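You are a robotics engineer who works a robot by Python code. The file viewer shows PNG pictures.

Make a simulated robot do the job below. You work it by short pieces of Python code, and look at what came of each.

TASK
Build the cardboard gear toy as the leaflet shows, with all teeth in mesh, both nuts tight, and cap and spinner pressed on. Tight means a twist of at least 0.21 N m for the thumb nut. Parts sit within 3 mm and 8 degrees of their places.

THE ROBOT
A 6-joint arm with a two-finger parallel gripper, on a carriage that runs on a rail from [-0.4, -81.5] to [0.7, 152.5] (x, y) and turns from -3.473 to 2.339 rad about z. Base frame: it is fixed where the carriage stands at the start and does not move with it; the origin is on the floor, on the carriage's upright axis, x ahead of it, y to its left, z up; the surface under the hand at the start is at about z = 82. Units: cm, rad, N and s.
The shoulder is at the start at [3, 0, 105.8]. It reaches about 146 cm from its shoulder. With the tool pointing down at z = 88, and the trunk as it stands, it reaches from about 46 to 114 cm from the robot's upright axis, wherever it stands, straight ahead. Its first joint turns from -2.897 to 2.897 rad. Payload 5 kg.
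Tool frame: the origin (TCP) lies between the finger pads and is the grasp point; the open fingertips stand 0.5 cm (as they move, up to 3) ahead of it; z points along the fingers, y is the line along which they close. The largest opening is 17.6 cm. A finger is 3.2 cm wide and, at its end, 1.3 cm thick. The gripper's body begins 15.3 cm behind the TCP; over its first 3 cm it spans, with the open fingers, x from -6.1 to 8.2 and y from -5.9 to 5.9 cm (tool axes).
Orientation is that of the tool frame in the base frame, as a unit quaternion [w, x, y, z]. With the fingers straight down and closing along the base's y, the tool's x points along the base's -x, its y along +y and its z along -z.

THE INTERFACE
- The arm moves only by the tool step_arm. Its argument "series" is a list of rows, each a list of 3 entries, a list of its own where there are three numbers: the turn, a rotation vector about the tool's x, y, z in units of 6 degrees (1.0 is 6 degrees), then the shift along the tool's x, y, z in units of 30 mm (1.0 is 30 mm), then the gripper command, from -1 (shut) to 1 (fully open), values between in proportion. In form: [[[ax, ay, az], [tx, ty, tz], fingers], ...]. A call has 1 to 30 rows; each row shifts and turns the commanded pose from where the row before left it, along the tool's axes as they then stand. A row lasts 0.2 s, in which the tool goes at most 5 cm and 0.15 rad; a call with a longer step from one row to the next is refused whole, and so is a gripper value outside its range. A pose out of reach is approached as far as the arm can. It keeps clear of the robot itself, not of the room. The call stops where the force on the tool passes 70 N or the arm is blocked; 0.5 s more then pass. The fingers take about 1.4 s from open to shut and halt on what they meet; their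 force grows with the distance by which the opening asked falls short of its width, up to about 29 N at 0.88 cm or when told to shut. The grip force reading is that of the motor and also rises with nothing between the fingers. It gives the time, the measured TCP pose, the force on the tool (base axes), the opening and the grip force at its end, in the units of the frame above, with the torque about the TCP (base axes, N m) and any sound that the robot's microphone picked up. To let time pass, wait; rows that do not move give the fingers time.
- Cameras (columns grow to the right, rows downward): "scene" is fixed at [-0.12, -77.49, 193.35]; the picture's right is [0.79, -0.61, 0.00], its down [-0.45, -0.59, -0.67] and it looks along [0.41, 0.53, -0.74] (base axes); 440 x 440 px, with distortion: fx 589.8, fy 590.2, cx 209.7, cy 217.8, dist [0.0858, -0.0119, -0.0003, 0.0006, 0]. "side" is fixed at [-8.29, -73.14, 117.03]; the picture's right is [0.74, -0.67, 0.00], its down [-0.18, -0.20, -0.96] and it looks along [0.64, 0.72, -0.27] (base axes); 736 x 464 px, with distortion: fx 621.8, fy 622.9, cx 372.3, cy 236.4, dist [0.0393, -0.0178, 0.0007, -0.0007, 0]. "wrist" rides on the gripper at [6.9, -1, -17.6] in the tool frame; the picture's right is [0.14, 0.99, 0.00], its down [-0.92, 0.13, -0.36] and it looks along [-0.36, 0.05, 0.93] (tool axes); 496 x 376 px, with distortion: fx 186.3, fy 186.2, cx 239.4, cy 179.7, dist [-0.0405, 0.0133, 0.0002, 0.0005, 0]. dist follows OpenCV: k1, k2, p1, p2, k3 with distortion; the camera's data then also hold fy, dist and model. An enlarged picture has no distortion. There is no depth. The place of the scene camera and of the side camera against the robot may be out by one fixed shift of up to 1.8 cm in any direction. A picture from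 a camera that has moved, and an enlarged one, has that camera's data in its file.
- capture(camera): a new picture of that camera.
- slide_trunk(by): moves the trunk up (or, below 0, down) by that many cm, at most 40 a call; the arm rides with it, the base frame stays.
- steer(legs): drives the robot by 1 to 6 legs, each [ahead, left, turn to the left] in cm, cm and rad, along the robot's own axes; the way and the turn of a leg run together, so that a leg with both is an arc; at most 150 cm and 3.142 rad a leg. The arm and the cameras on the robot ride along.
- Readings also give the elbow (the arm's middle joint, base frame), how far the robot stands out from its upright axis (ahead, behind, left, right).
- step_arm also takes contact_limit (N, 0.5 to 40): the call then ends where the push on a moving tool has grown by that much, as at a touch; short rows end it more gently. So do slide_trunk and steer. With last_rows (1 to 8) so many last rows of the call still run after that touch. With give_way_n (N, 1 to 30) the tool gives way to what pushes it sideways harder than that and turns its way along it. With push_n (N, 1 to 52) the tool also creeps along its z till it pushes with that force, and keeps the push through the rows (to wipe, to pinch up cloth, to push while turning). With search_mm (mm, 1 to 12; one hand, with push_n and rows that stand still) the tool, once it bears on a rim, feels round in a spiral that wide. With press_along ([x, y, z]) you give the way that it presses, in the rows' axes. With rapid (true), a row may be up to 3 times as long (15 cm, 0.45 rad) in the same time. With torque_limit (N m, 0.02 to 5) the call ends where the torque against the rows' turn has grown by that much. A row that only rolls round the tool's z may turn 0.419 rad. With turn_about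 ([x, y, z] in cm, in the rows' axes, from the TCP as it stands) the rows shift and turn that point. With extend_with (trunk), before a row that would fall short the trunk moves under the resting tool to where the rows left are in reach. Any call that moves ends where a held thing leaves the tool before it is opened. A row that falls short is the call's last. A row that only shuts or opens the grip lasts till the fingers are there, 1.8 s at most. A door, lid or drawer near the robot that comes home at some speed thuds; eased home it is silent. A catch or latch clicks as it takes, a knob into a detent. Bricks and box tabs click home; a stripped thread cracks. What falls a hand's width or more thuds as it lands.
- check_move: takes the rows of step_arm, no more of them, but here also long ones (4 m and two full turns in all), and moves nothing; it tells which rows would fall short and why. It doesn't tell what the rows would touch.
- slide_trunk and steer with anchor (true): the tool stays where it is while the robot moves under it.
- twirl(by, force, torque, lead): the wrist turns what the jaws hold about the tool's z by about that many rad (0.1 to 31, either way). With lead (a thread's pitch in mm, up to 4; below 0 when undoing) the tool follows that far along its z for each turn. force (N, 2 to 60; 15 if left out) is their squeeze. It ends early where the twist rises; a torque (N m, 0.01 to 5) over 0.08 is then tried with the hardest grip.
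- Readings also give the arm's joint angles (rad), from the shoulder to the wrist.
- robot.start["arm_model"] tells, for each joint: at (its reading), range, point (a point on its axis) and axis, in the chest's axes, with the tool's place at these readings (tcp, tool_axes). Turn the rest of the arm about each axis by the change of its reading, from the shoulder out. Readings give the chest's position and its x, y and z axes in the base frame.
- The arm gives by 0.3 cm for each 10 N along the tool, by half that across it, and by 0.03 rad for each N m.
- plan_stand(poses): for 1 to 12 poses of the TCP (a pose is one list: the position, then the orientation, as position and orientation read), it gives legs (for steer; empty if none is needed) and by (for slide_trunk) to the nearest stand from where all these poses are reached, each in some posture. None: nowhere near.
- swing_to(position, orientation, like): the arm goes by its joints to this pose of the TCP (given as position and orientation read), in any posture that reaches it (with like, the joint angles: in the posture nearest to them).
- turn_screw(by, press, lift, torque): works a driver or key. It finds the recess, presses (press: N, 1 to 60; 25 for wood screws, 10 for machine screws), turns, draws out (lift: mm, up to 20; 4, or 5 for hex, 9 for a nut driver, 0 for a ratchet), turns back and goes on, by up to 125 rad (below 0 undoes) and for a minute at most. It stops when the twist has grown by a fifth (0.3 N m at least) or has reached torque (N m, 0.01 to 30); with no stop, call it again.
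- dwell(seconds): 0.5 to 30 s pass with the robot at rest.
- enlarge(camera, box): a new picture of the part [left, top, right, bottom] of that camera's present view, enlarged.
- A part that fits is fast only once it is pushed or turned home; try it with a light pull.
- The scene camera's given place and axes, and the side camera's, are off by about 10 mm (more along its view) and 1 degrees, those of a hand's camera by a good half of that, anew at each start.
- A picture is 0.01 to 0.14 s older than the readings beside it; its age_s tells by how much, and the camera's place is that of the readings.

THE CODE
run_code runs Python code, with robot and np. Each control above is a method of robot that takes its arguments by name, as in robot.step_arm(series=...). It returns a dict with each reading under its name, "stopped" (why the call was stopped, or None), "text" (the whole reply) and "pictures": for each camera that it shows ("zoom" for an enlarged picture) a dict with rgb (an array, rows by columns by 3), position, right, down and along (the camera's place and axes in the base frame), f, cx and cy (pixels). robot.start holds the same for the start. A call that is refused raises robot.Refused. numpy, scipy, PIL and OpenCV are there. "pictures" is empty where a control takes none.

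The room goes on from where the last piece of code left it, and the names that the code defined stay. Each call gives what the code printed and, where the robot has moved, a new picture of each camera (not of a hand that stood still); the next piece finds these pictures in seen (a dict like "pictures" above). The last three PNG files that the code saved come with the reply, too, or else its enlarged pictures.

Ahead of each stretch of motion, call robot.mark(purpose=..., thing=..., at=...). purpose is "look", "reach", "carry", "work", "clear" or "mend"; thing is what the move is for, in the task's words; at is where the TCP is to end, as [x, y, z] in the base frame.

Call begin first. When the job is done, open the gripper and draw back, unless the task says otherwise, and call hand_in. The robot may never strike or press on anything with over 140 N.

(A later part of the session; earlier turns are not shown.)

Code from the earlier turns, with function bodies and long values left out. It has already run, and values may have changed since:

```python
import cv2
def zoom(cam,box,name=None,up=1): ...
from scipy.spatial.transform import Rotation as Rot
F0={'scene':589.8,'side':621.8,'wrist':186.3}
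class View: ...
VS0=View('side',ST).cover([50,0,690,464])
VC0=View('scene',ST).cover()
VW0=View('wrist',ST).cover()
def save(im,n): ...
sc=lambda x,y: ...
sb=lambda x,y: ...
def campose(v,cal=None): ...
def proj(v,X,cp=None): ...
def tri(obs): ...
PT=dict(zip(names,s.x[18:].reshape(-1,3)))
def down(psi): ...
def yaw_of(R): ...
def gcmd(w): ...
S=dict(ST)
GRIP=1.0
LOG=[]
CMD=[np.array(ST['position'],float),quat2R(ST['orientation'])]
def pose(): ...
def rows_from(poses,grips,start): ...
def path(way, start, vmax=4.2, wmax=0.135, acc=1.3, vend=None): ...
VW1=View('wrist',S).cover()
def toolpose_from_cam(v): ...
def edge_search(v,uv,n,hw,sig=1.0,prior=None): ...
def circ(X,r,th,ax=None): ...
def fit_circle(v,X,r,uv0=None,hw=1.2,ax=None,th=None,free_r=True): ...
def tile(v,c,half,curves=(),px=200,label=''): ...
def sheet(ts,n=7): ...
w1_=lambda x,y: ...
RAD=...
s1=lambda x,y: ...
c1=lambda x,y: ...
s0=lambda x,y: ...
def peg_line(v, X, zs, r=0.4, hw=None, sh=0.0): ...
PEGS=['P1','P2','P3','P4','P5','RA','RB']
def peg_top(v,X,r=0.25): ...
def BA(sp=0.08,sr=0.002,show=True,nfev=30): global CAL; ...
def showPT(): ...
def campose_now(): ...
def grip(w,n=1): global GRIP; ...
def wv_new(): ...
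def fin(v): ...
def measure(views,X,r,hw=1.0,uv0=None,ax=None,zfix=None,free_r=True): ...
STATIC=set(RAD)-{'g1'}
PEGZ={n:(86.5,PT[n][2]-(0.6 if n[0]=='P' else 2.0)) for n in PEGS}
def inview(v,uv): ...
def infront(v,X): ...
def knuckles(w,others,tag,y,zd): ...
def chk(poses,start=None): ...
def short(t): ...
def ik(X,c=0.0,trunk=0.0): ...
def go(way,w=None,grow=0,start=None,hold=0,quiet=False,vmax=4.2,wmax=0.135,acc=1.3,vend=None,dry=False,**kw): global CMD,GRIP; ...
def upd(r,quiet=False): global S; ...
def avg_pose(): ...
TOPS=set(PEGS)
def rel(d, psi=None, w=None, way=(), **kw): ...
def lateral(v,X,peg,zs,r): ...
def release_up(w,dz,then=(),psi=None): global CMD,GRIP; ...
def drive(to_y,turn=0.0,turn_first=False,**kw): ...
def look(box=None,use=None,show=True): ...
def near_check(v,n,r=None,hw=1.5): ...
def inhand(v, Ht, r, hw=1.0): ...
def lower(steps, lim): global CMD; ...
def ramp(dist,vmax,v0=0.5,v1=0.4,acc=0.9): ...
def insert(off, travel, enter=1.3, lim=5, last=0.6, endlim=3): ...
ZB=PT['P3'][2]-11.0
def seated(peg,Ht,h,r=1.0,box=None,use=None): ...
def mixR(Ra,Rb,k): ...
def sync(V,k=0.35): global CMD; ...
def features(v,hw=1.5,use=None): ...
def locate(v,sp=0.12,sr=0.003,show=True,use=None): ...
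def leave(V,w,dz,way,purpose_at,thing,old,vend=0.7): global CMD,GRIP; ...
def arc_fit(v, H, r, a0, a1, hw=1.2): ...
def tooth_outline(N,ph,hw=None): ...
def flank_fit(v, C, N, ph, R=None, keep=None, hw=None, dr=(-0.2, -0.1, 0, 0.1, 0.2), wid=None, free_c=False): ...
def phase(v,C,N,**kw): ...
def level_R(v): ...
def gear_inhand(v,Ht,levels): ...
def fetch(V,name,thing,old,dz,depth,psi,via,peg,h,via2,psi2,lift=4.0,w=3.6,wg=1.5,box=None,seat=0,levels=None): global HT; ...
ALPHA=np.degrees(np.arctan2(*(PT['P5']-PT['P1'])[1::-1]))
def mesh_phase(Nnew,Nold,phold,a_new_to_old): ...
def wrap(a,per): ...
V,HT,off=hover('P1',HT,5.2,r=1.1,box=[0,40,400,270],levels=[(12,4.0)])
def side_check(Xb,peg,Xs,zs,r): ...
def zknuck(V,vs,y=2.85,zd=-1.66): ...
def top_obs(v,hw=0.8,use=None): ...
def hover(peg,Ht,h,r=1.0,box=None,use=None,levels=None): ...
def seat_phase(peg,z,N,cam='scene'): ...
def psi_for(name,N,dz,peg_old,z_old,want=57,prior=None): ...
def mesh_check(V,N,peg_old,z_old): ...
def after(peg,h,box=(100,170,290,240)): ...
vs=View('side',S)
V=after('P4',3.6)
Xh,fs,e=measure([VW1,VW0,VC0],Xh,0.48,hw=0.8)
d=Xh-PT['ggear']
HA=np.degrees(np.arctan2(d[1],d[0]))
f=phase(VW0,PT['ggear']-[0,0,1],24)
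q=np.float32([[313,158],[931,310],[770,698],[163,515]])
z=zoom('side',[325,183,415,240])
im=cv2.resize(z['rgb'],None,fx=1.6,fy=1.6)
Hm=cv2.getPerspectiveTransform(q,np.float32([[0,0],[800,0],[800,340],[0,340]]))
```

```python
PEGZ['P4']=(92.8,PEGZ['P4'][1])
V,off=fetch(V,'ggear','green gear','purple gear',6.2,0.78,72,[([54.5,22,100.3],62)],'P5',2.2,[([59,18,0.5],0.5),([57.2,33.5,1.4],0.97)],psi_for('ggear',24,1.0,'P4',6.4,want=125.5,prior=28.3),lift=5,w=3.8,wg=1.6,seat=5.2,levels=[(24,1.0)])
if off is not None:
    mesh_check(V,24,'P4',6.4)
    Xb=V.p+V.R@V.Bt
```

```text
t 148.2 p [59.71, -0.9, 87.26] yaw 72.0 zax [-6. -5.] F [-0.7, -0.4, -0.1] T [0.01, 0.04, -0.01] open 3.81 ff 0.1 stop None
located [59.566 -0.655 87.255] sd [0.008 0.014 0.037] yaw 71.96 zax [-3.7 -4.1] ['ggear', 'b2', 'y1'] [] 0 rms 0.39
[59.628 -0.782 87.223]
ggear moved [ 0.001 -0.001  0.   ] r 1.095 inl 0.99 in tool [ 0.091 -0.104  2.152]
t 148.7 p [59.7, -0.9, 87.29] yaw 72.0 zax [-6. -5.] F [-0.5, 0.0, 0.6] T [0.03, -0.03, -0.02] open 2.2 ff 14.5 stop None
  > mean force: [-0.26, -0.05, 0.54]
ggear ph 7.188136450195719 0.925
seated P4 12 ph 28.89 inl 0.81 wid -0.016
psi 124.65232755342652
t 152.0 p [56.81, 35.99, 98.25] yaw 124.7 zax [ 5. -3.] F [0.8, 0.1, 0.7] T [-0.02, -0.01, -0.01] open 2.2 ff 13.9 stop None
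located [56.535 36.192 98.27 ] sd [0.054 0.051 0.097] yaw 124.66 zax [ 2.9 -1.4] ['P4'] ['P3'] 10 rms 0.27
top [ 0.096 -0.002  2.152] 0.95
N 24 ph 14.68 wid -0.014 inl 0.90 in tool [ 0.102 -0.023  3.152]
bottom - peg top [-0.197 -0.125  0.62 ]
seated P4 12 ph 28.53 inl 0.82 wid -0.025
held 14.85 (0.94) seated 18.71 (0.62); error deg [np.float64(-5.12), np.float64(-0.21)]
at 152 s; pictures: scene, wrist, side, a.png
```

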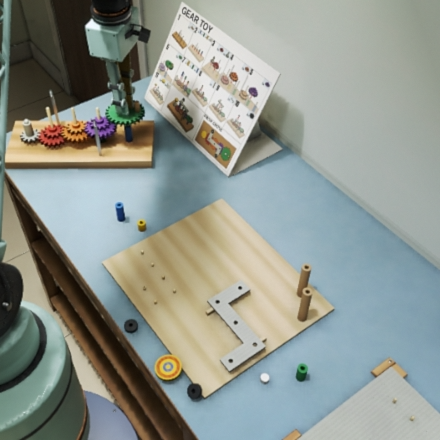

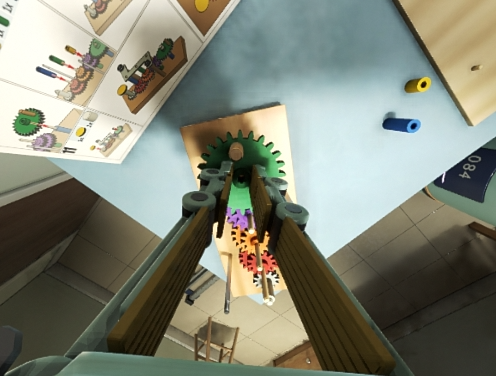

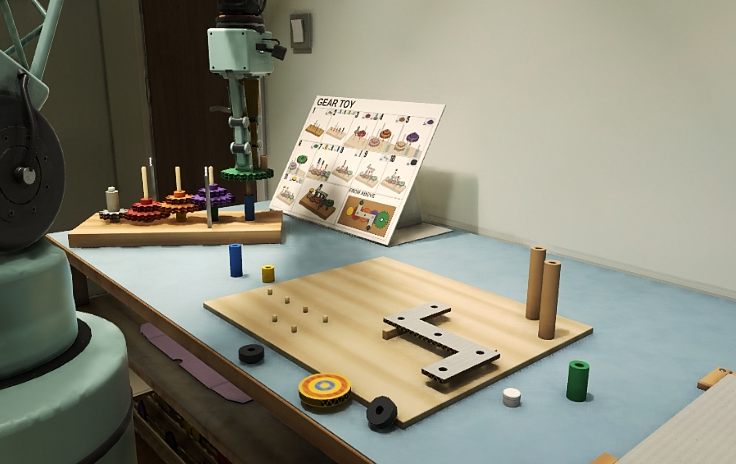

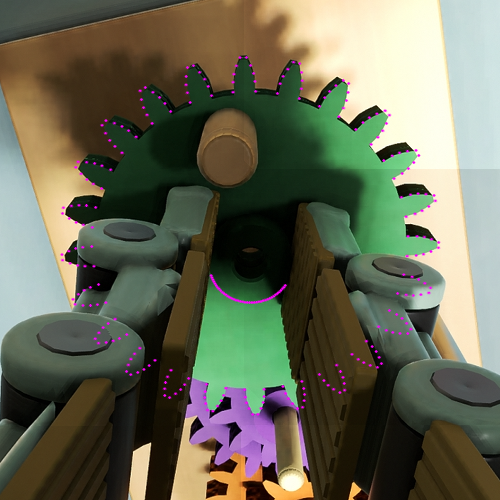

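```python
V.cover([200,260,300,330])
locate(V,use=['P2','P3','P4','RA','RB']); print(V.p+V.R@V.Bt-PT['P5'])
locate(V,use=['P2','P3','P4','RA','RB','b2','y1']); print(V.p+V.R@V.Bt-PT['P5'],[(o[1],(proj(V,PT[o[1]])-o[2]).round(2).tolist()) for o in V.ob])
def base_shift():
    VS=View('side',S).cover([100,140,290,250]); VC=View('scene',S).cover([20,90,160,170])
    for v in(VS,VC):
        o=[]
        for n in PEGS:
            if PEGZ[n] is None: continue
            L,wd=peg_line(v,PT[n],np.linspace(PEGZ[n][0]+.3,PEGZ[n][1],6)); o.append((n,round(float(np.median([(uv-proj(v,np.r_[PT[n][:2],z]))@nn for z,uv,nn in L] or [np.nan])*np.linalg.norm(campose(v)[0]-PT[n])/F0[v.cam]),3)))
        print(v.cam,o)
    return VS,VC
VS,VC=base_shift()
C=V.p+V.R@(V.Bt-[0,0,1.2]); f=phase(VC,C,24,free_c=True,R=level_R(V)); d=PT['P5']-campose(VC)[0]; a=np.cross(d,[0,0,1]); a/=np.linalg.norm(a); print('scene: gear centre',(f['C']-PT['P5']).round(3),(f['C']-PT['P5'])@a,'pred',(C-PT['P5'])@a,f['inl'])
save(np.hstack([VS.crop([205,140,290,225],6),VC.crop([85,90,170,175],6)]),'a.png')
```

```text
located [56.583 36.136 98.363] sd [0.024 0.015 0.047] yaw 124.60 zax [ 2.8 -1.1] ['P4', 'RA', 'P3', 'P2'] ['P3', 'RA'] 23 rms 0.29
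[-0.149 -0.179  0.713]
located [56.59  36.139 98.373] sd [0.007 0.01  0.011] yaw 124.64 zax [ 3.9 -0.5] ['b2', 'y1', 'P4', 'RA', 'P3', 'P2'] ['P3', 'RA'] 23 rms 0.42
[-0.137 -0.174  0.723] [('b2', [-0.03, -0.0]), ('y1', [0.01, -0.01]), ('P4', [0.04, 0.01]), ('RA', [-0.08, 0.01]), ('P3', [0.01, 0.01]), ('P2', [-0.06, 0.0])]
side [('P2', -0.002), ('P3', -0.0), ('P4', -0.007), ('P5', -0.002), ('RA', -0.01), ('RB', -0.002)]
scene [('P2', 0.0), ('P3', 0.009), ('P4', 0.004), ('P5', 0.077), ('RA', -0.001), ('RB', 0.012)]
scene: gear centre [-0.172 -0.19   1.923] -0.06927099350716881 pred -0.04992182127130828 0.9125
at 152 s; pictures: a.png
```

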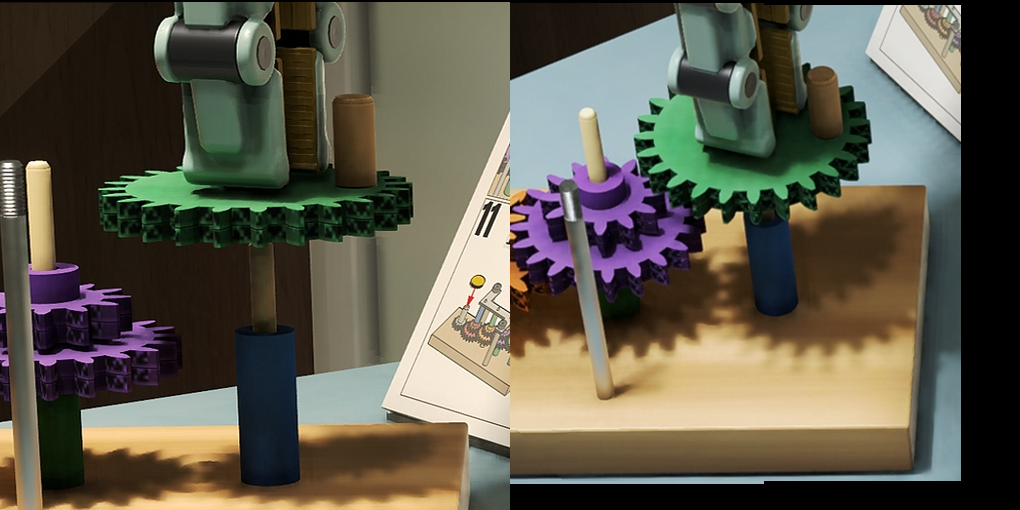

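```python
off=np.array([-0.15,-0.18,0.72]); sync(V,0.2)
r=insert(off,PT['P5'][2]-ZB-5.2-0.03,lim=6)
V=look([100,20,496,350],use=['P2','P3','P4','RA','RB','b2','y1']); B=V.p+V.R@(HT+[0,0,2.2]); print('bottom off',(B-PT['P5'])[:2].round(3),'height %.2f'%(B[2]-ZB))
VS=View('side',S).cover([95,150,290,240]); save(VS.crop([105,160,290,240],5),'a.png')
```

```text
t 154.8 p [57.13, 36.31, 94.49] yaw 124.7 zax [ 5. -3.] F [0.5, -0.2, -0.4] T [0.03, 0.0, -0.01] open 2.2 ff 14.0 stop stopped in row 10: the force on the tool changed by as much as was asked; the commanded pose now lies on the row's line, as far along as the tool got
  > stopped in row 10: the force on the tool changed by as much as was asked; the commanded pose now lies on the row's line, as far along as the tool got
located [56.76  36.341 94.603] sd [0.004 0.006 0.007] yaw 124.58 zax [4.9 0.5] ['b2', 'y1', 'RB', 'P4', 'RA', 'P3', 'P2'] ['P3', 'P4', 'RA'] 34 rms 1.14
bottom off [0.037 0.033] height 5.28
at 155 s; pictures: scene, wrist, side, a.png
```

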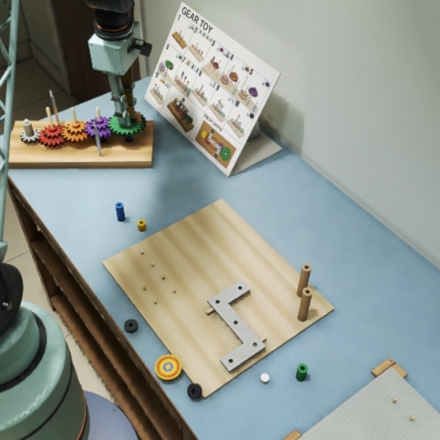

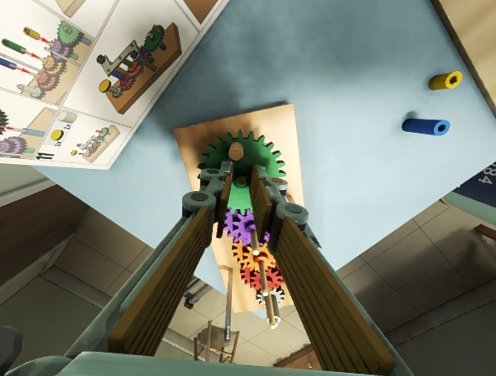

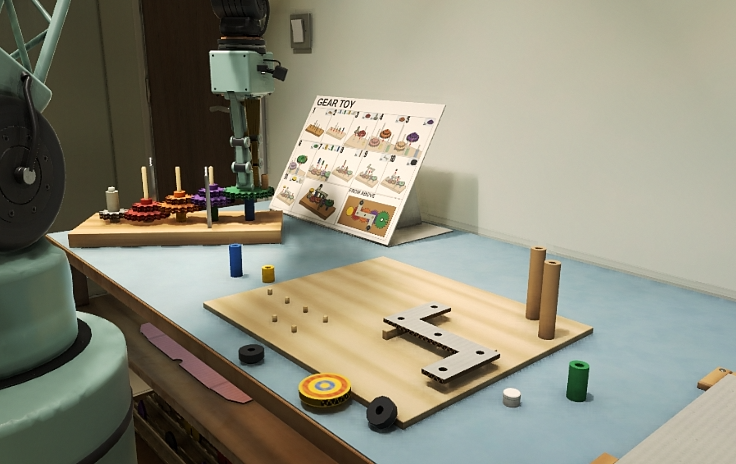

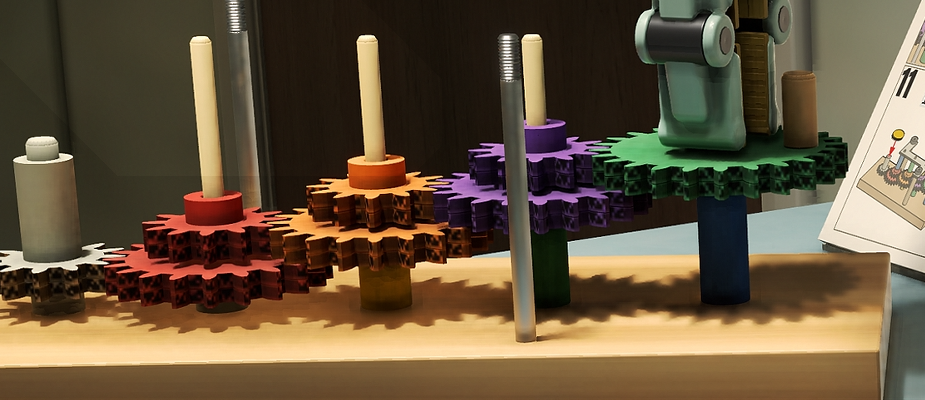

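```python
PEGZ['P5']=None
V,off=fetch(V,'b2','blue spacer','green gear',5.7,2.2,62,[([50,24,99.5],95)],'P2',5.2,[([40.2,28,-0.5],0.5),([40.2,44.5,1.3],1.0)],58,seat=4.6)
```

```text
t 159.3 p [41.44, 14.8, 87.72] yaw 62.2 zax [-3. -2.] F [-0.1, 0.7, -0.5] T [0.0, -0.02, -0.01] open 3.61 ff 0.0 stop None
located [41.476 15.016 87.808] sd [0.005 0.01  0.025] yaw 62.14 zax [-6.8  1.8] ['b2', 'y1'] [] 0 rms 0.54
[41.239 14.866 87.911]
b2 moved [-0.001  0.001  0.   ] r 0.995 inl 0.93 in tool [0.242 0.137 0.599]
t 160.0 p [41.44, 14.79, 87.73] yaw 62.2 zax [-3. -2.] F [0.0, 0.6, 0.4] T [0.0, 0.02, 0.04] open 2.0 ff 12.2 stop None
  > mean force: [0.02, 0.16, 0.24]
t 163.2 p [40.77, 47.82, 102.56] yaw 58.4 zax [-5. -7.] F [0.0, 0.9, -0.8] T [-0.06, 0.0, -0.01] open 2.0 ff 13.2 stop None
located [ 40.63   47.933 102.657] sd [0.011 0.012 0.016] yaw 58.31 zax [-3.3 -3.2] ['P4', 'RA', 'P3', 'P5'] ['P3', 'P4', 'RA', 'RB'] 39 rms 0.78
top [ 0.233 -0.005  0.599] 0.98
bottom [0.211 0.011 5.799] 0.98
bottom - peg top [-0.025 -0.09   0.879]
at 163 s; pictures: scene, wrist, side, a.png
```

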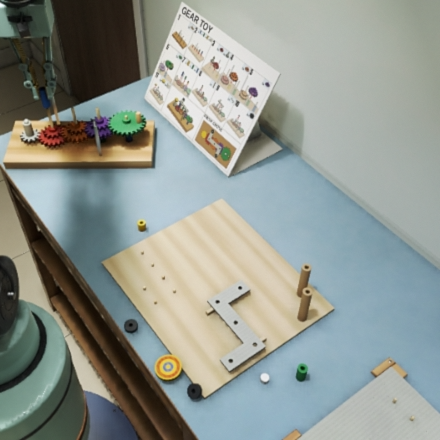

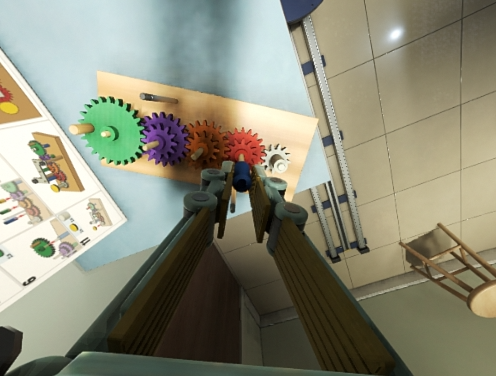

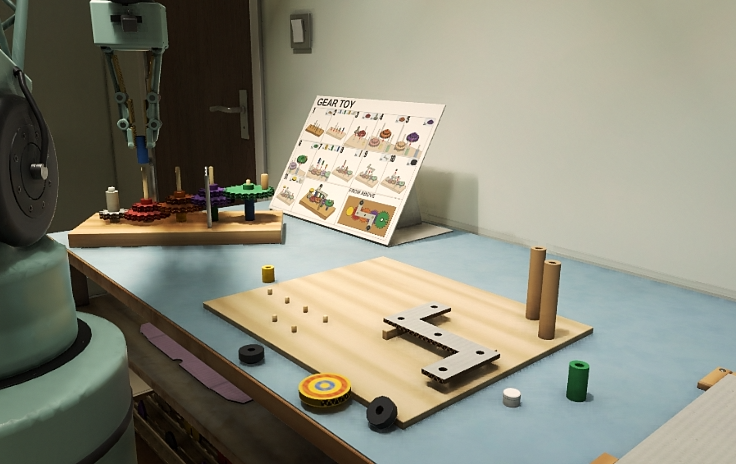

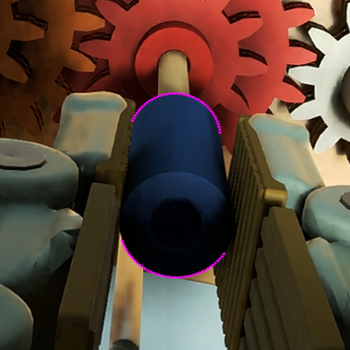

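```python
def insert1(off,travel,lim=7):
    a=min(0.15,max(0,off[2]-0.35))
    st=[[-off[0]*.7,-off[1]*.7,-a/2],[-off[0]*.3,-off[1]*.3,-a/2]]
    return lower(st+ramp(off[2]-a+travel,0.5,0.2,0.2),lim)
r=insert1(off,6.4-0.05)
V=after('P2',5.2)
```

```text
t 167.0 p [40.54, 47.94, 95.37] yaw 58.4 zax [-3. -2.] F [0.2, 0.1, 1.8] T [-0.03, -0.02, -0.01] open 2.0 ff 12.4 stop None
located [40.59  48.039 95.432] sd [0.003 0.004 0.007] yaw 58.26 zax [-2.9 -1.6] ['RB', 'P4', 'RA', 'P3', 'P5'] ['P3', 'P4', 'RA', 'RB'] 46 rms 0.74
bottom off [-0.062 -0.001] height 4.66
at 167 s; pictures: scene, wrist, side, a.png
```

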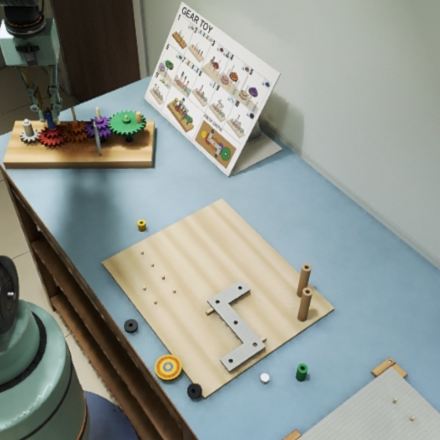

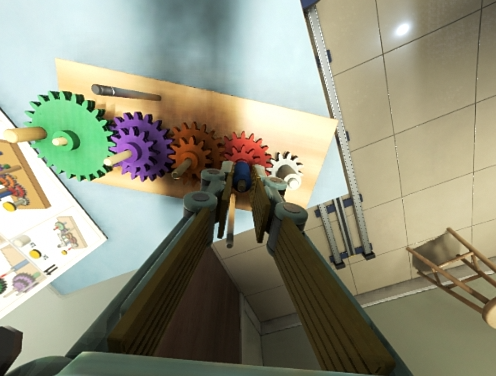

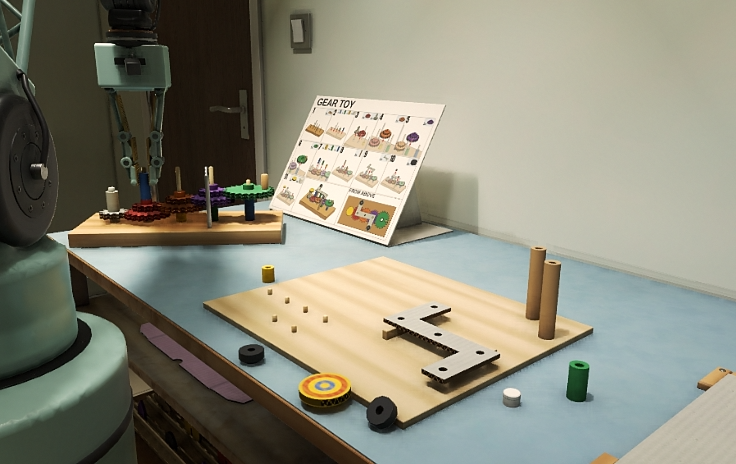

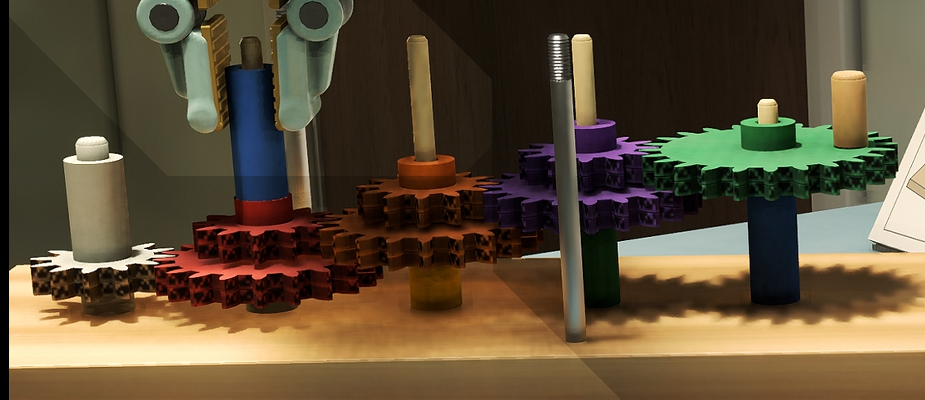

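```python
PEGZ['P2']=None
V,off=fetch(V,'g2','green spacer','blue spacer',5.3,2.0,10,[([43,25,100.7],50),([48.2,-33,96],14)],'P3',3.8,[([48,-8,-2],0.4),([46,39.5,1.4],0.98)],58,seat=6.0,box=[60,0,496,330])
```

```text
t 173.7 p [48.55, -43.25, 86.58] yaw 10.0 zax [2. 2.] F [0.0, 0.0, 0.6] T [-0.02, 0.02, 0.0] open 3.64 ff 0.0 stop None
located [ 48.495 -43.258  86.585] sd [0.005 0.004 0.013] yaw 9.89 zax [3.1 2.1] ['h4', 'h2', 'h3', 'h1', 'g2', 'h5'] [] 0 rms 0.54
[ 48.481 -43.144  86.697]
g2 moved [0.001 0.001 0.   ] r 0.996 inl 0.99 in tool [-0.004  0.114  0.788]
t 174.5 p [48.56, -43.27, 86.53] yaw 10.0 zax [2. 2.] F [0.0, 0.2, 0.5] T [-0.01, -0.01, -0.02] open 1.99 ff 13.1 stop None
  > mean force: [0.14, 0.09, -0.01]
t 180.2 p [45.72, 43.99, 101.15] yaw 58.1 zax [-2. -5.] F [1.1, 1.3, 0.2] T [-0.02, 0.05, 0.0] open 1.99 ff 12.8 stop None
located [ 45.635  44.09  101.297] sd [0.011 0.008 0.033] yaw 58.13 zax [ 0.2 -4.6] ['RB', 'P5'] ['P4', 'RA', 'RB'] 29 rms 0.56
top [-0.028 -0.006  0.788] 1.0
bottom [-0.023  0.011  4.588] 0.95
bottom - peg top [-0.089 -0.027  0.736]
at 180 s; pictures: scene, wrist, side, a.png
```

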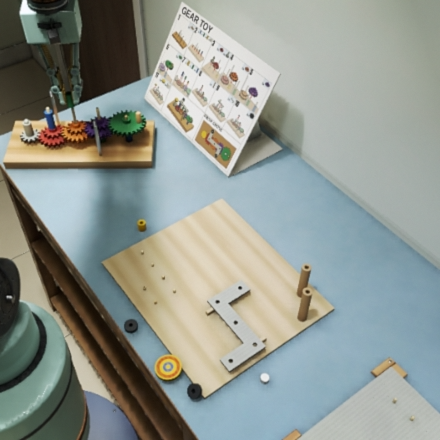

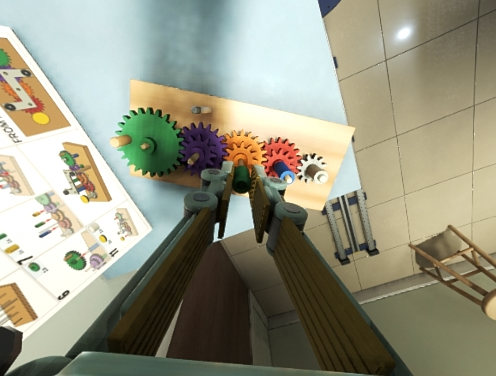

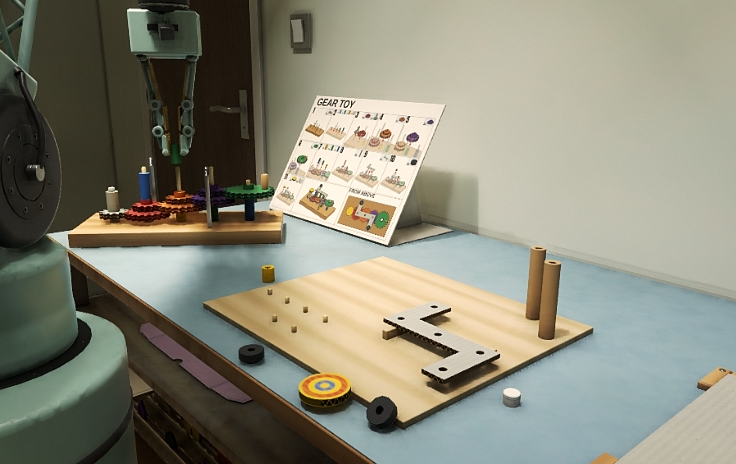

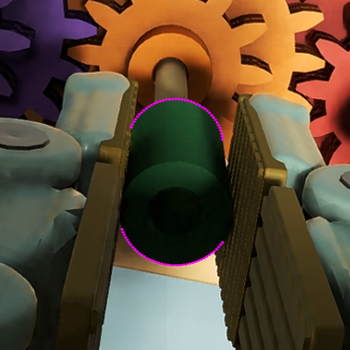

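```python
r=insert1(off,5.0-0.05)
V=after('P3',3.8)
hgt=(V.p+V.R@(HT+[0,0,3.8]))[2]-ZB
if abs(hgt-6.0)<0.25:
    PEGZ['P3']=None
    V,off=fetch(V,'y1','yellow spacer','green spacer',5.2,1.6,58,[([44.5,28,100.7],58)],'P4',2.4,[([48,24,0.3],0.4),([50.6,38.8,1.5],1.0)],58,seat=7.4)
```

```text
t 183.4 p [45.75, 44.03, 95.49] yaw 58.2 zax [ 1. -2.] F [-0.3, -0.1, 0.6] T [-0.02, -0.02, 0.01] open 1.99 ff 12.8 stop None
located [45.717 44.159 95.586] sd [0.003 0.003 0.008] yaw 57.96 zax [1.2 0.4] ['RB', 'P4', 'P5', 'P2'] ['P4', 'RA', 'RB'] 26 rms 1.03
bottom off [0.014 0.06 ] height 6.03
t 188.1 p [43.74, 8.9, 85.61] yaw 58.2 zax [ 1. -2.] F [-0.4, 0.2, 0.5] T [0.07, 0.03, -0.01] open 3.57 ff 0.1 stop None
located [43.663  9.079 85.691] sd [0.009 0.017 0.044] yaw 58.11 zax [1.2 1.4] ['y1'] [] 0 rms 0.31
[43.681  9.056 85.706]
y1 moved [-0.  0.  0.] r 0.997 inl 0.99 in tool [ 0.012 -0.027  1.284]
t 188.6 p [43.74, 8.9, 85.6] yaw 58.2 zax [ 1. -2.] F [0.6, -0.6, 0.6] T [0.05, 0.0, 0.01] open 2.01 ff 11.8 stop None
  > mean force: [-0.18, 0.17, -0.14]
t 191.6 p [51.14, 40.34, 100.2] yaw 58.2 zax [ 1. -2.] F [-0.6, 0.8, 0.1] T [0.01, 0.02, -0.03] open 2.01 ff 11.1 stop None
located [ 51.008  40.442 100.249] sd [0.006 0.008 0.038] yaw 57.97 zax [-0.2  0.8] ['RB', 'RA', 'P2'] ['RA', 'RB'] 22 rms 0.52
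top [-0.004 -0.     1.284] 0.98
bottom [-0.001  0.006  3.684] 0.95
bottom - peg top [0.058 0.043 0.59 ]
at 192 s; pictures: scene, wrist, side, a.png
```

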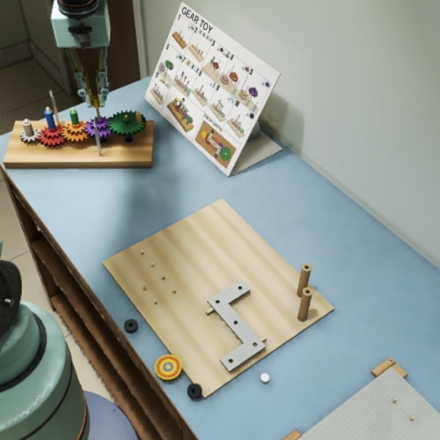

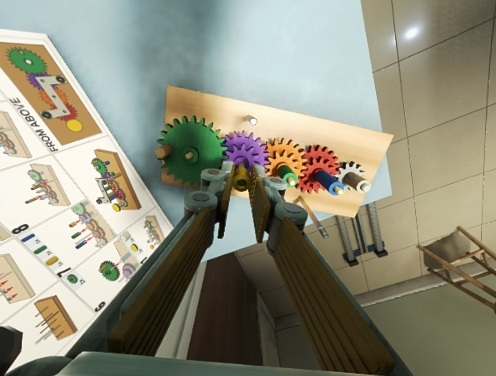

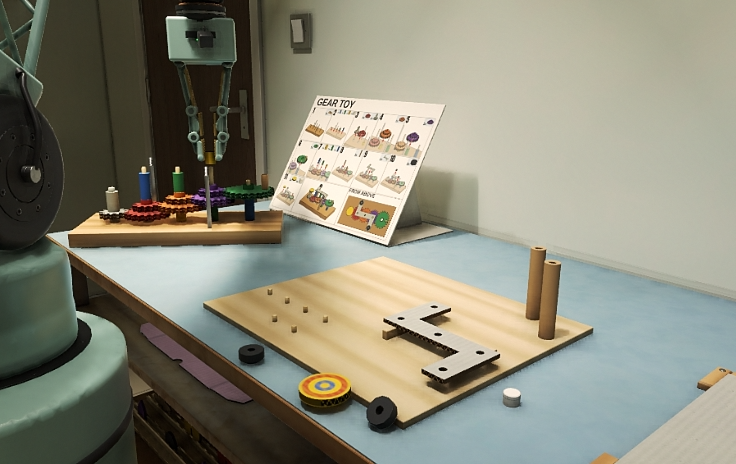

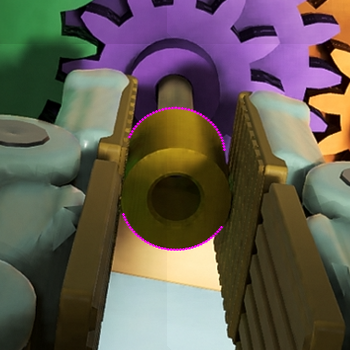

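```python
r=insert1(off,3.6-0.05)
V=after('P4',2.4)
hgt=(V.p+V.R@(HT+[0,0,2.4]))[2]-ZB
if abs(hgt-7.4)<0.25:
    PEGZ['P4']=None
    V,off=fetch(V,'tA','brown tube','yellow spacer',4.7,3.2,49,[([54,24,100.8],55)],'RA',9.85,[([54,10,-0.5],0.5),([44.8,50,1.2],1.0)],58,lift=4.5,seat=0,wg=1.4,box=[60,0,496,330])
```

```text
t 194.2 p [50.99, 40.18, 96.11] yaw 58.2 zax [ 1. -2.] F [1.5, 2.4, -1.7] T [0.07, -0.03, 0.02] open 2.01 ff 11.8 stop None
located [50.945 40.365 96.276] sd [0.004 0.007 0.026] yaw 58.00 zax [ 2.7 -0.3] ['RB', 'RA', 'P3', 'P2'] ['RA', 'RB'] 23 rms 0.48
bottom off [ 0.012 -0.038] height 7.62
t 200.2 p [61.88, -28.9, 92.49] yaw 49.0 zax [-1.  2.] F [-0.2, 1.0, 0.5] T [0.0, -0.02, 0.0] open 3.61 ff 0.2 stop None
located [ 61.671 -28.785  92.494] sd [0.003 0.004 0.012] yaw 48.98 zax [-1.1  1.5] ['h4', 'h2', 'tB', 'h3', 'h1', 'tA', 'h5'] [] 0 rms 0.91
[ 61.668 -28.79   92.461]
tA moved [0.004 0.006 0.   ] r 0.997 inl 0.94 in tool [-0.002  0.001 -0.268]
t 201.0 p [61.89, -28.91, 92.48] yaw 49.0 zax [-1.  2.] F [0.3, -0.7, -0.2] T [0.02, -0.01, 0.0] open 2.01 ff 14.4 stop None
  > mean force: [0.24, 0.08, 0.12]
t 206.5 p [44.19, 52.96, 107.06] yaw 58.0 zax [0. 0.] F [-0.8, 0.8, -0.8] T [-0.01, 0.05, -0.01] open 2.01 ff 14.2 stop None
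located [ 44.147  53.1   107.056] sd [0.056 0.033 0.074] yaw 57.89 zax [-1.1 -0.7] ['P4'] ['RB'] 10 rms 0.40
top [-0.004 -0.003 -0.268] 0.98
bottom [0.003 0.016 9.582] 0.93
bottom - peg top [0.012 0.216 0.453]
at 206 s; pictures: scene, wrist, side, a.png
```

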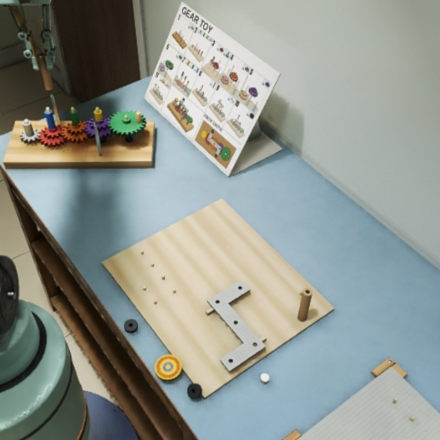

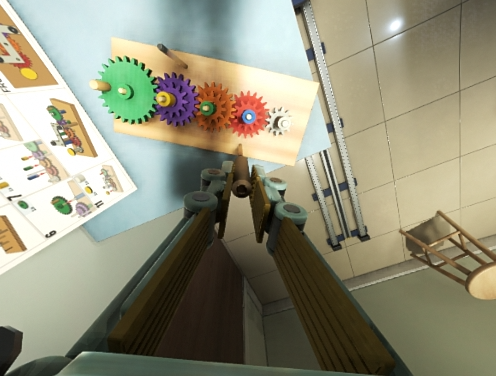

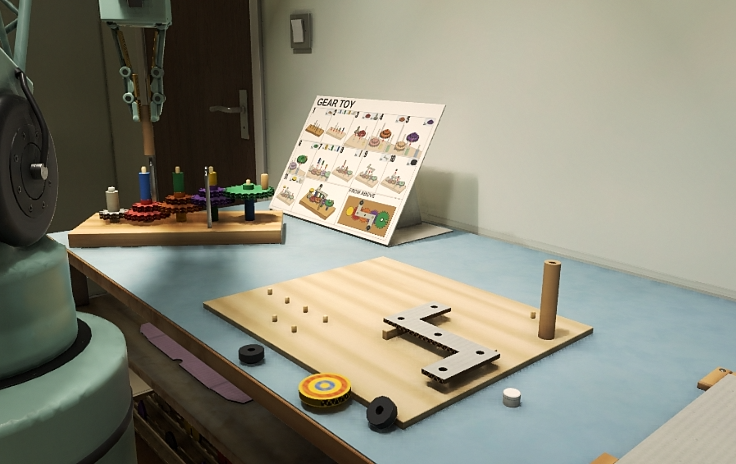

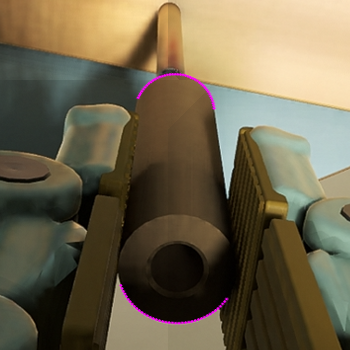

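```python
def top_obs(v,hw=0.8,use=None,dbg=False):
    ob=[]
    for n in sorted(TOPS):
        if use and n not in use: continue
        if not infront(v,PT[n]) or not inview(v,proj(v,circ(PT[n],0.5,np.arange(8)*np.pi/4))): continue
        fs=[fit_circle(v,PT[n],0.3,hw=h) for h in(hw,1.5,0.7)]
        if dbg: print(n,[(round(f['r'],3),round(f['inl'],2)) for f in fs])
        fs=[f for f in fs if f['inl']>0.65 and abs(f['r']-0.305)<0.017]
        if fs: ob.append((v,n,max(fs,key=lambda f:f['inl'])['uv'],0.06)); continue
        X=PT[n]-[0,0,0.15]; f=fit_circle(v,X,0.4,hw=min(hw,1.0))
        if dbg: print('  rim',round(f['r'],3),round(f['inl'],2),(f['uv']-proj(v,X)).round(2))
        d=campose(v)[0]-X
        if f['inl']>0.6 and abs(f['r']-0.4)<0.02 and np.hypot(*d[:2])<0.45*d[2]: ob.append((v,n,f['uv']-proj(v,X)+proj(v,PT[n]),0.1))
    return ob
top_obs(V,dbg=True)
locate(V,use=PEGS); print(V.p+V.R@V.Bt-PT['RA'],[(o[1],(proj(V,PT[o[1]])-o[2]).round(2).tolist()) for o in V.ob])
save(sheet([tile(V,proj(V,PT[n]),8,[proj(V,circ(PT[n],0.3,np.arange(12)*np.pi/6))],200,n) for n in('P2','P3','P4','P5','RB')]),'a.png')
Xb=V.p+V.R@V.Bt; vs,vc=side_check(Xb,'RA',Xb,np.linspace(Xb[2]+0.3,Xb[2]+4,4),1.0); print(zknuck(V,vs,2.75))
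```

```text
P2 [(np.float64(0.401), 0.9), (np.float64(0.4), 0.89), (np.float64(0.4), 0.99)]
  rim 0.404 0.9 [-0.26 -0.28]
P3 [(np.float64(0.335), 0.68), (np.float64(0.402), 0.64), (np.float64(0.336), 0.67)]
  rim 0.403 0.65 [-0.03 -0.08]
P4 [(np.float64(0.321), 0.85), (np.float64(0.323), 0.78), (np.float64(0.32), 0.9)]
P5 [(np.float64(0.366), 0.78), (np.float64(0.364), 0.76), (np.float64(0.367), 0.79)]
  rim 0.368 0.79 [-0.07 -0.06]
RA [(np.float64(0.312), 0.51), (np.float64(0.352), 0.39), (np.float64(0.318), 0.53)]
  rim 0.471 0.49 [0.16 0.2 ]
located [ 44.129  53.111 107.122] sd [0.021 0.023 0.034] yaw 57.83 zax [-0.4  0.9] ['P2', 'P3', 'P4'] ['RA', 'RB'] 22 rms 0.37
[0.001 0.242 0.519] [('P2', [0.06, 0.09]), ('P3', [-0.08, -0.05]), ('P4', [0.02, -0.04])]
side pred -0.091 seen [-0.14, -0.104, -0.128, -0.131]
scene pred -0.076 seen [-0.091, -0.077, -0.043, -0.087]
code13:38: RuntimeWarning: invalid value encountered in divide
  w=np.minimum(g/np.median(g),1.0)*(g>0.25)
Traceback (most recent call last):
  File "code71", line 19, in <module>
    Xb=V.p+V.R@V.Bt; vs,vc=side_check(Xb,'RA',Xb,np.linspace(Xb[2]+0.3,Xb[2]+4,4),1.0); print(zknuck(V,vs,2.75))
                                                                                              ~~~~~~^^^^^^^^^^^
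  File "code51", line 12, in zknuck
    X=V.p+V.R@np.array([1.88,sg*y,zd]); f=fit_circle(vs,X,0.555,hw=1.5,ax=V.R[:,0])
                                          ~~~~~~~~~~^^^^^^^^^^^^^^^^^^^^^^^^^^^^^^^
  File "code13", line 41, in fit_circle
    x=np.linalg.lstsq(A*ww[:,None],off*ww,rcond=None)[0]; e=off-A@x; ww=w/np.sqrt(1+(e/s_)**4)
      ~~~~~~~~~~~~~~~^^^^^^^^^^^^^^^^^^^^^^^^^^^^^^^^
numpy.linalg.LinAlgError: SVD did not converge in Linear Least Squares
at 206 s; pictures: a.png
```

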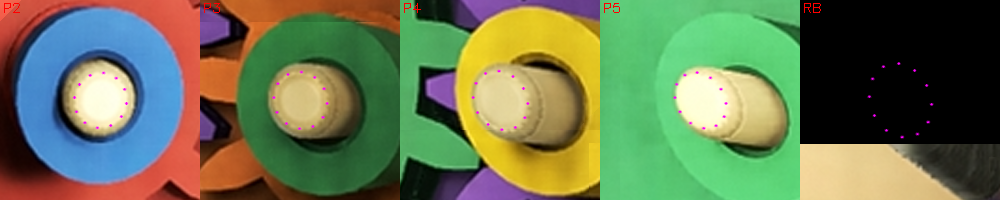

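```python
V.cover([110,10,200,70]); locate(V,use=PEGS); off=V.p+V.R@V.Bt-PT['RA']; print(off,[(o[1],(proj(V,PT[o[1]])-o[2]).round(2).tolist()) for o in V.ob])
d=PT['RA']-campose(vs)[0]; a=np.cross(d,[0,0,1]); a/=np.linalg.norm(a); print('pred',off@a)
VS,VC=base_shift(); save(np.zeros((8,8,3),np.uint8),'a.png')
```

```text
located [ 44.121  53.124 107.148] sd [0.019 0.022 0.032] yaw 57.87 zax [-0.3 -0.5] ['P2', 'P3', 'P4', 'RB'] ['RA', 'RB'] 23 rms 0.57
[-0.006  0.24   0.545] [('P2', [0.04, 0.14]), ('P3', [-0.03, -0.02]), ('P4', [0.14, -0.03]), ('RB', [-0.04, -0.05])]
pred -0.09702074151386447
side [('RA', -0.029), ('RB', -0.005)]
scene [('RA', -0.002), ('RB', 0.011)]
at 206 s; pictures: a.png
```

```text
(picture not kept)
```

```python
sync(V,0.2)
r=insert(off,PT['RA'][2]-ZB-0.05,enter=2.2,endlim=6)
V=after('RA',9.85)
```

```text
t 208.6 p [44.13, 52.52, 104.42] yaw 58.0 zax [0. 0.] F [0.5, -0.3, 0.5] T [0.03, 0.01, 0.03] open 2.01 ff 13.8 stop None
t 210.1 p [44.25, 52.69, 95.18] yaw 57.9 zax [-5.  2.] F [-2.0, 2.8, 0.5] T [0.07, 0.13, 0.0] open 2.01 ff 13.7 stop None
t 211.1 p [44.13, 52.66, 94.43] yaw 57.9 zax [-4.  3.] F [-0.9, 0.7, 0.6] T [0.01, 0.05, 0.01] open 2.01 ff 13.6 stop None
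located [44.12  52.778 94.577] sd [0.005 0.003 0.016] yaw 57.79 zax [-2.3  3.8] ['P2', 'P3', 'P4', 'P5'] ['RB'] 6 rms 0.74
bottom off [-0.006 -0.068] height 0.02
at 211 s; pictures: scene, wrist, side, a.png
```

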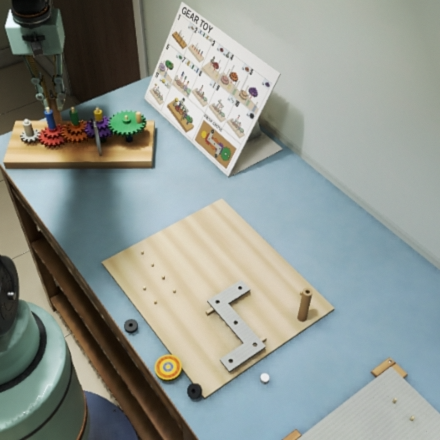

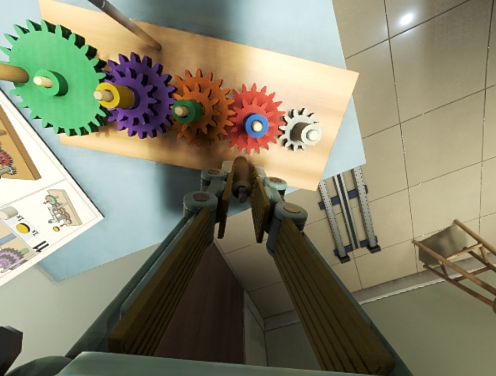

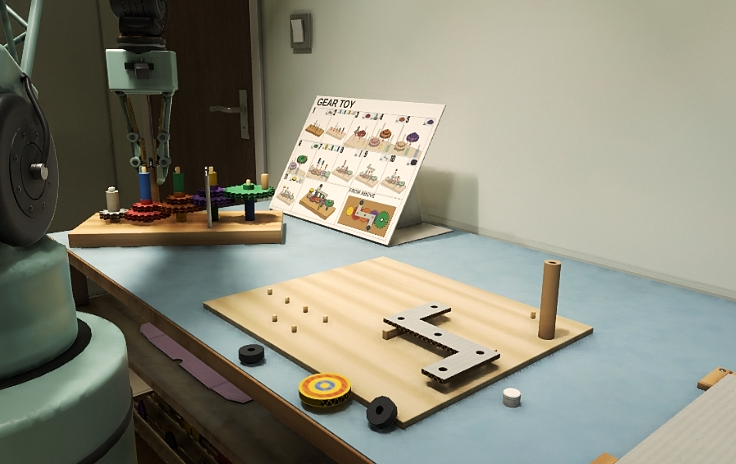

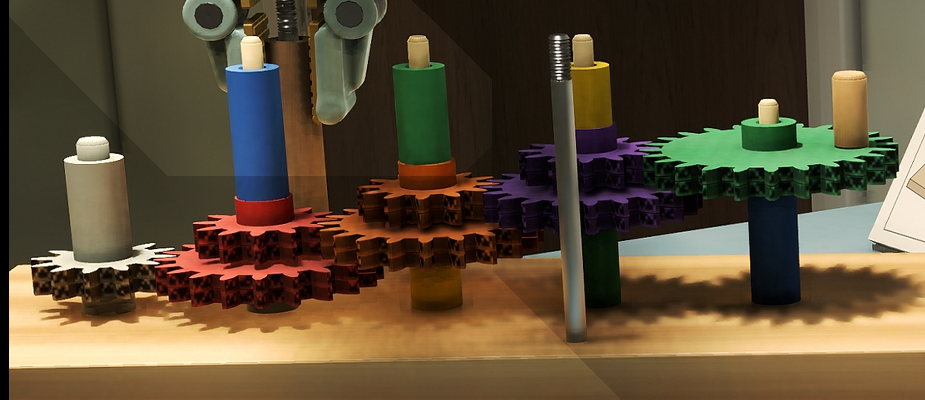

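```python
EXTRA=[]
for nm,peg,z,r0 in(('S2','P2',9.8,1.0),('S3','P3',9.8,1.0),('S4','P4',9.8,1.0),('S1','P1',6.2,1.1),('S5','P5',7.4,1.1)):
    X,fs,e=measure([V],np.r_[PT[peg][:2],ZB+z],r0,hw=1.0); print(nm,(X-PT[peg])[:2].round(3),round(fs[0]['r'],3),round(fs[0]['inl'],2))
    if fs[0]['inl']>0.6 and np.linalg.norm((X-PT[peg])[:2])<0.09: PT[nm]=X; RAD[nm]=r0; STATIC.add(nm); EXTRA.append(nm)
def hover(peg,Ht,h,r=1.0,box=None,use=None,levels=None):
    v=look([0,0,496,320],use=use or [n for n in PEGS if n!=peg]+EXTRA); cur=[]
    T,i1,c1_=arc_fit(v,Ht,r,115,245); cur.append(c1_); print('top',T.round(3),round(i1,2))
    Bt,i2,c2_=arc_fit(v,Ht+[0,0,h],r,-75,75); cur.append(c2_); print('bottom',Bt.round(3),round(i2,2)); H=T
    v.Bt=Bt; off=v.p+v.R@Bt-PT[peg]; print('bottom - peg top',off.round(3))
    save(tile(v,proj(v,v.p+v.R@(Ht+[0,0,h/2])),30,cur,350),'a.png')
    return v,H,off
PEGZ['RA']=None
V,off=fetch(V,'tB','brown tube','brown tube',6.8,2.9,40,[([48,35,101.5],55),([56.5,-25,100],42)],'RB',9.85,[([53,0,-1.5],0.5),([47.7,32.5,1.0],1.0)],58,lift=4.5,seat=0,wg=1.4,box=[60,0,496,330])
if off is not None:
    Xb=V.p+V.R@V.Bt; vs,vc=side_check(Xb,'RB',Xb,np.linspace(Xb[2]+0.3,Xb[2]+4,4),1.0)
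```

```text
S2 [-0.043  0.029] 1.001 1.0
S3 [-0.001  0.055] 0.999 0.99
S4 [-0.006 -0.045] 1.0 0.92
S1 [-0.054  0.007] 1.102 0.92
S5 [0.058 0.006] 1.099 0.92
t 217.9 p [57.83, -33.68, 92.95] yaw 40.1 zax [-3.  1.] F [0.0, -1.0, -0.2] T [0.03, -0.02, 0.01] open 3.61 ff 0.0 stop None
located [ 57.759 -33.531  93.082] sd [0.006 0.006 0.016] yaw 40.08 zax [0.6 2.5] ['h4', 'h2', 'tB', 'h3', 'h1', 'h5'] [] 0 rms 0.55
[ 57.643 -33.458  92.761]
tB moved [-0.001  0.     0.   ] r 0.998 inl 0.96 in tool [0.042 0.131 0.321]
t 218.7 p [57.85, -33.71, 92.97] yaw 40.1 zax [-1.  2.] F [-0.1, 0.1, -0.1] T [-0.01, 0.03, 0.02] open 1.99 ff 14.4 stop None
  > mean force: [0.03, 0.08, 0.04]
t 223.6 p [47.38, 35.38, 107.45] yaw 58.0 zax [ 0. -4.] F [-0.2, -0.2, 0.1] T [0.02, -0.02, 0.0] open 1.99 ff 14.1 stop None
located [ 47.237  35.401 107.628] sd [0.024 0.027 0.02 ] yaw 57.92 zax [ 0.1 -3.8] ['S5', 'S2', 'S1', 'P2'] [] 0 rms 0.54
top [ 0.044 -0.029  0.321] 0.95
bottom [ 0.053  0.138 10.171] 0.98
bottom - peg top [-0.264  0.044  0.436]
side pred -0.256 seen [-0.275, -0.253, -0.236, -0.215]
scene pred -0.261 seen [-0.26, -0.237, -0.219, -0.2]
at 224 s; pictures: scene, wrist, side, a.png
```

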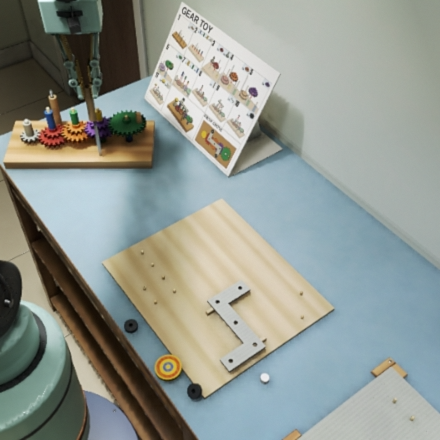

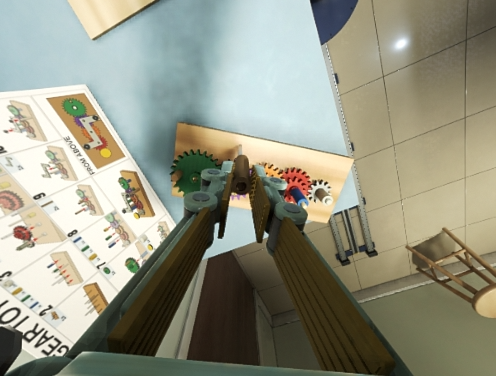

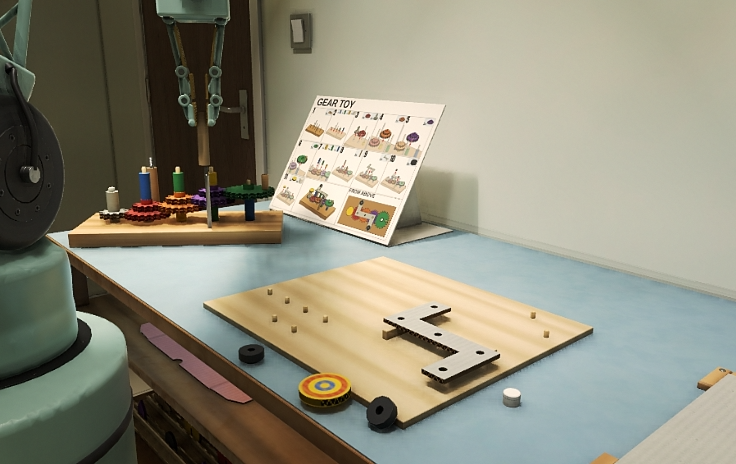

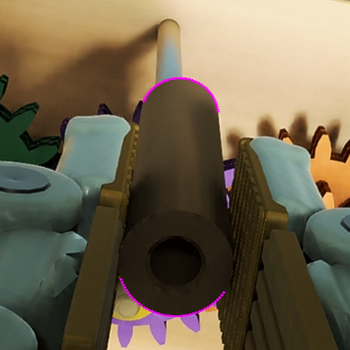

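```python
def upright(V,axis_t,pivot_t,shift):
    # new commanded pose: the held axis vertical, the pivot shifted by 'shift'
    a=V.R@axis_t; a/=np.linalg.norm(a); c=np.cross(a,[0,0,-1.]); dR=Rot.from_rotvec(c).as_matrix()
    piv=V.R@pivot_t; return CMD[0]+piv-dR@piv+shift,dR@CMD[1]
sync(V,0.2)
p2,R2=upright(V,V.Bt-HT,V.Bt,np.array([-off[0]+0.012,-off[1],-0.08]))
ps=[((CMD[0]+p2)/2,mixR(CMD[1],R2,.5)),(p2,R2)]
robot.step_arm(series=rows_from(ps,[GRIP]*2,CMD)); CMD=[p2,R2]; upd(robot.dwell(seconds=0.5)) if False else None
r=robot.capture(camera='wrist')
S['position']=list(p2); 
V2=fin(View('wrist',S).cover([140,110,360,240])); locate(V2,use=PEGS[:5]+['RA']+EXTRA)
T,i1,_=arc_fit(V2,HT,1.0,115,245); Bt,i2,_=arc_fit(V2,V.Bt,1.0,-75,75); off=V2.p+V2.R@Bt-PT['RB']; print(off,V2.p+V2.R@T-PT['RB'])
Xb=V2.p+V2.R@Bt; vs,vc=side_check(Xb,'RB',Xb,np.linspace(Xb[2]+0.3,Xb[2]+6,4),1.0)
save(vs.crop([175,125,245,195],6),'a.png')
```

```text
located [ 47.398  35.358 107.594] sd [0.024 0.027 0.02 ] yaw 57.87 zax [13.8 -2.5] ['S5', 'S2', 'S1', 'P2'] [] 0 rms 0.55
[0.042 0.012 0.401] [ 0.049 -0.039 10.253]
side pred 0.032 seen [0.046, 0.057, 0.066, 0.077]
scene pred 0.034 seen [0.065, 0.065, 0.072, 0.024]
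at 224 s; pictures: scene, wrist, side, a.png
```

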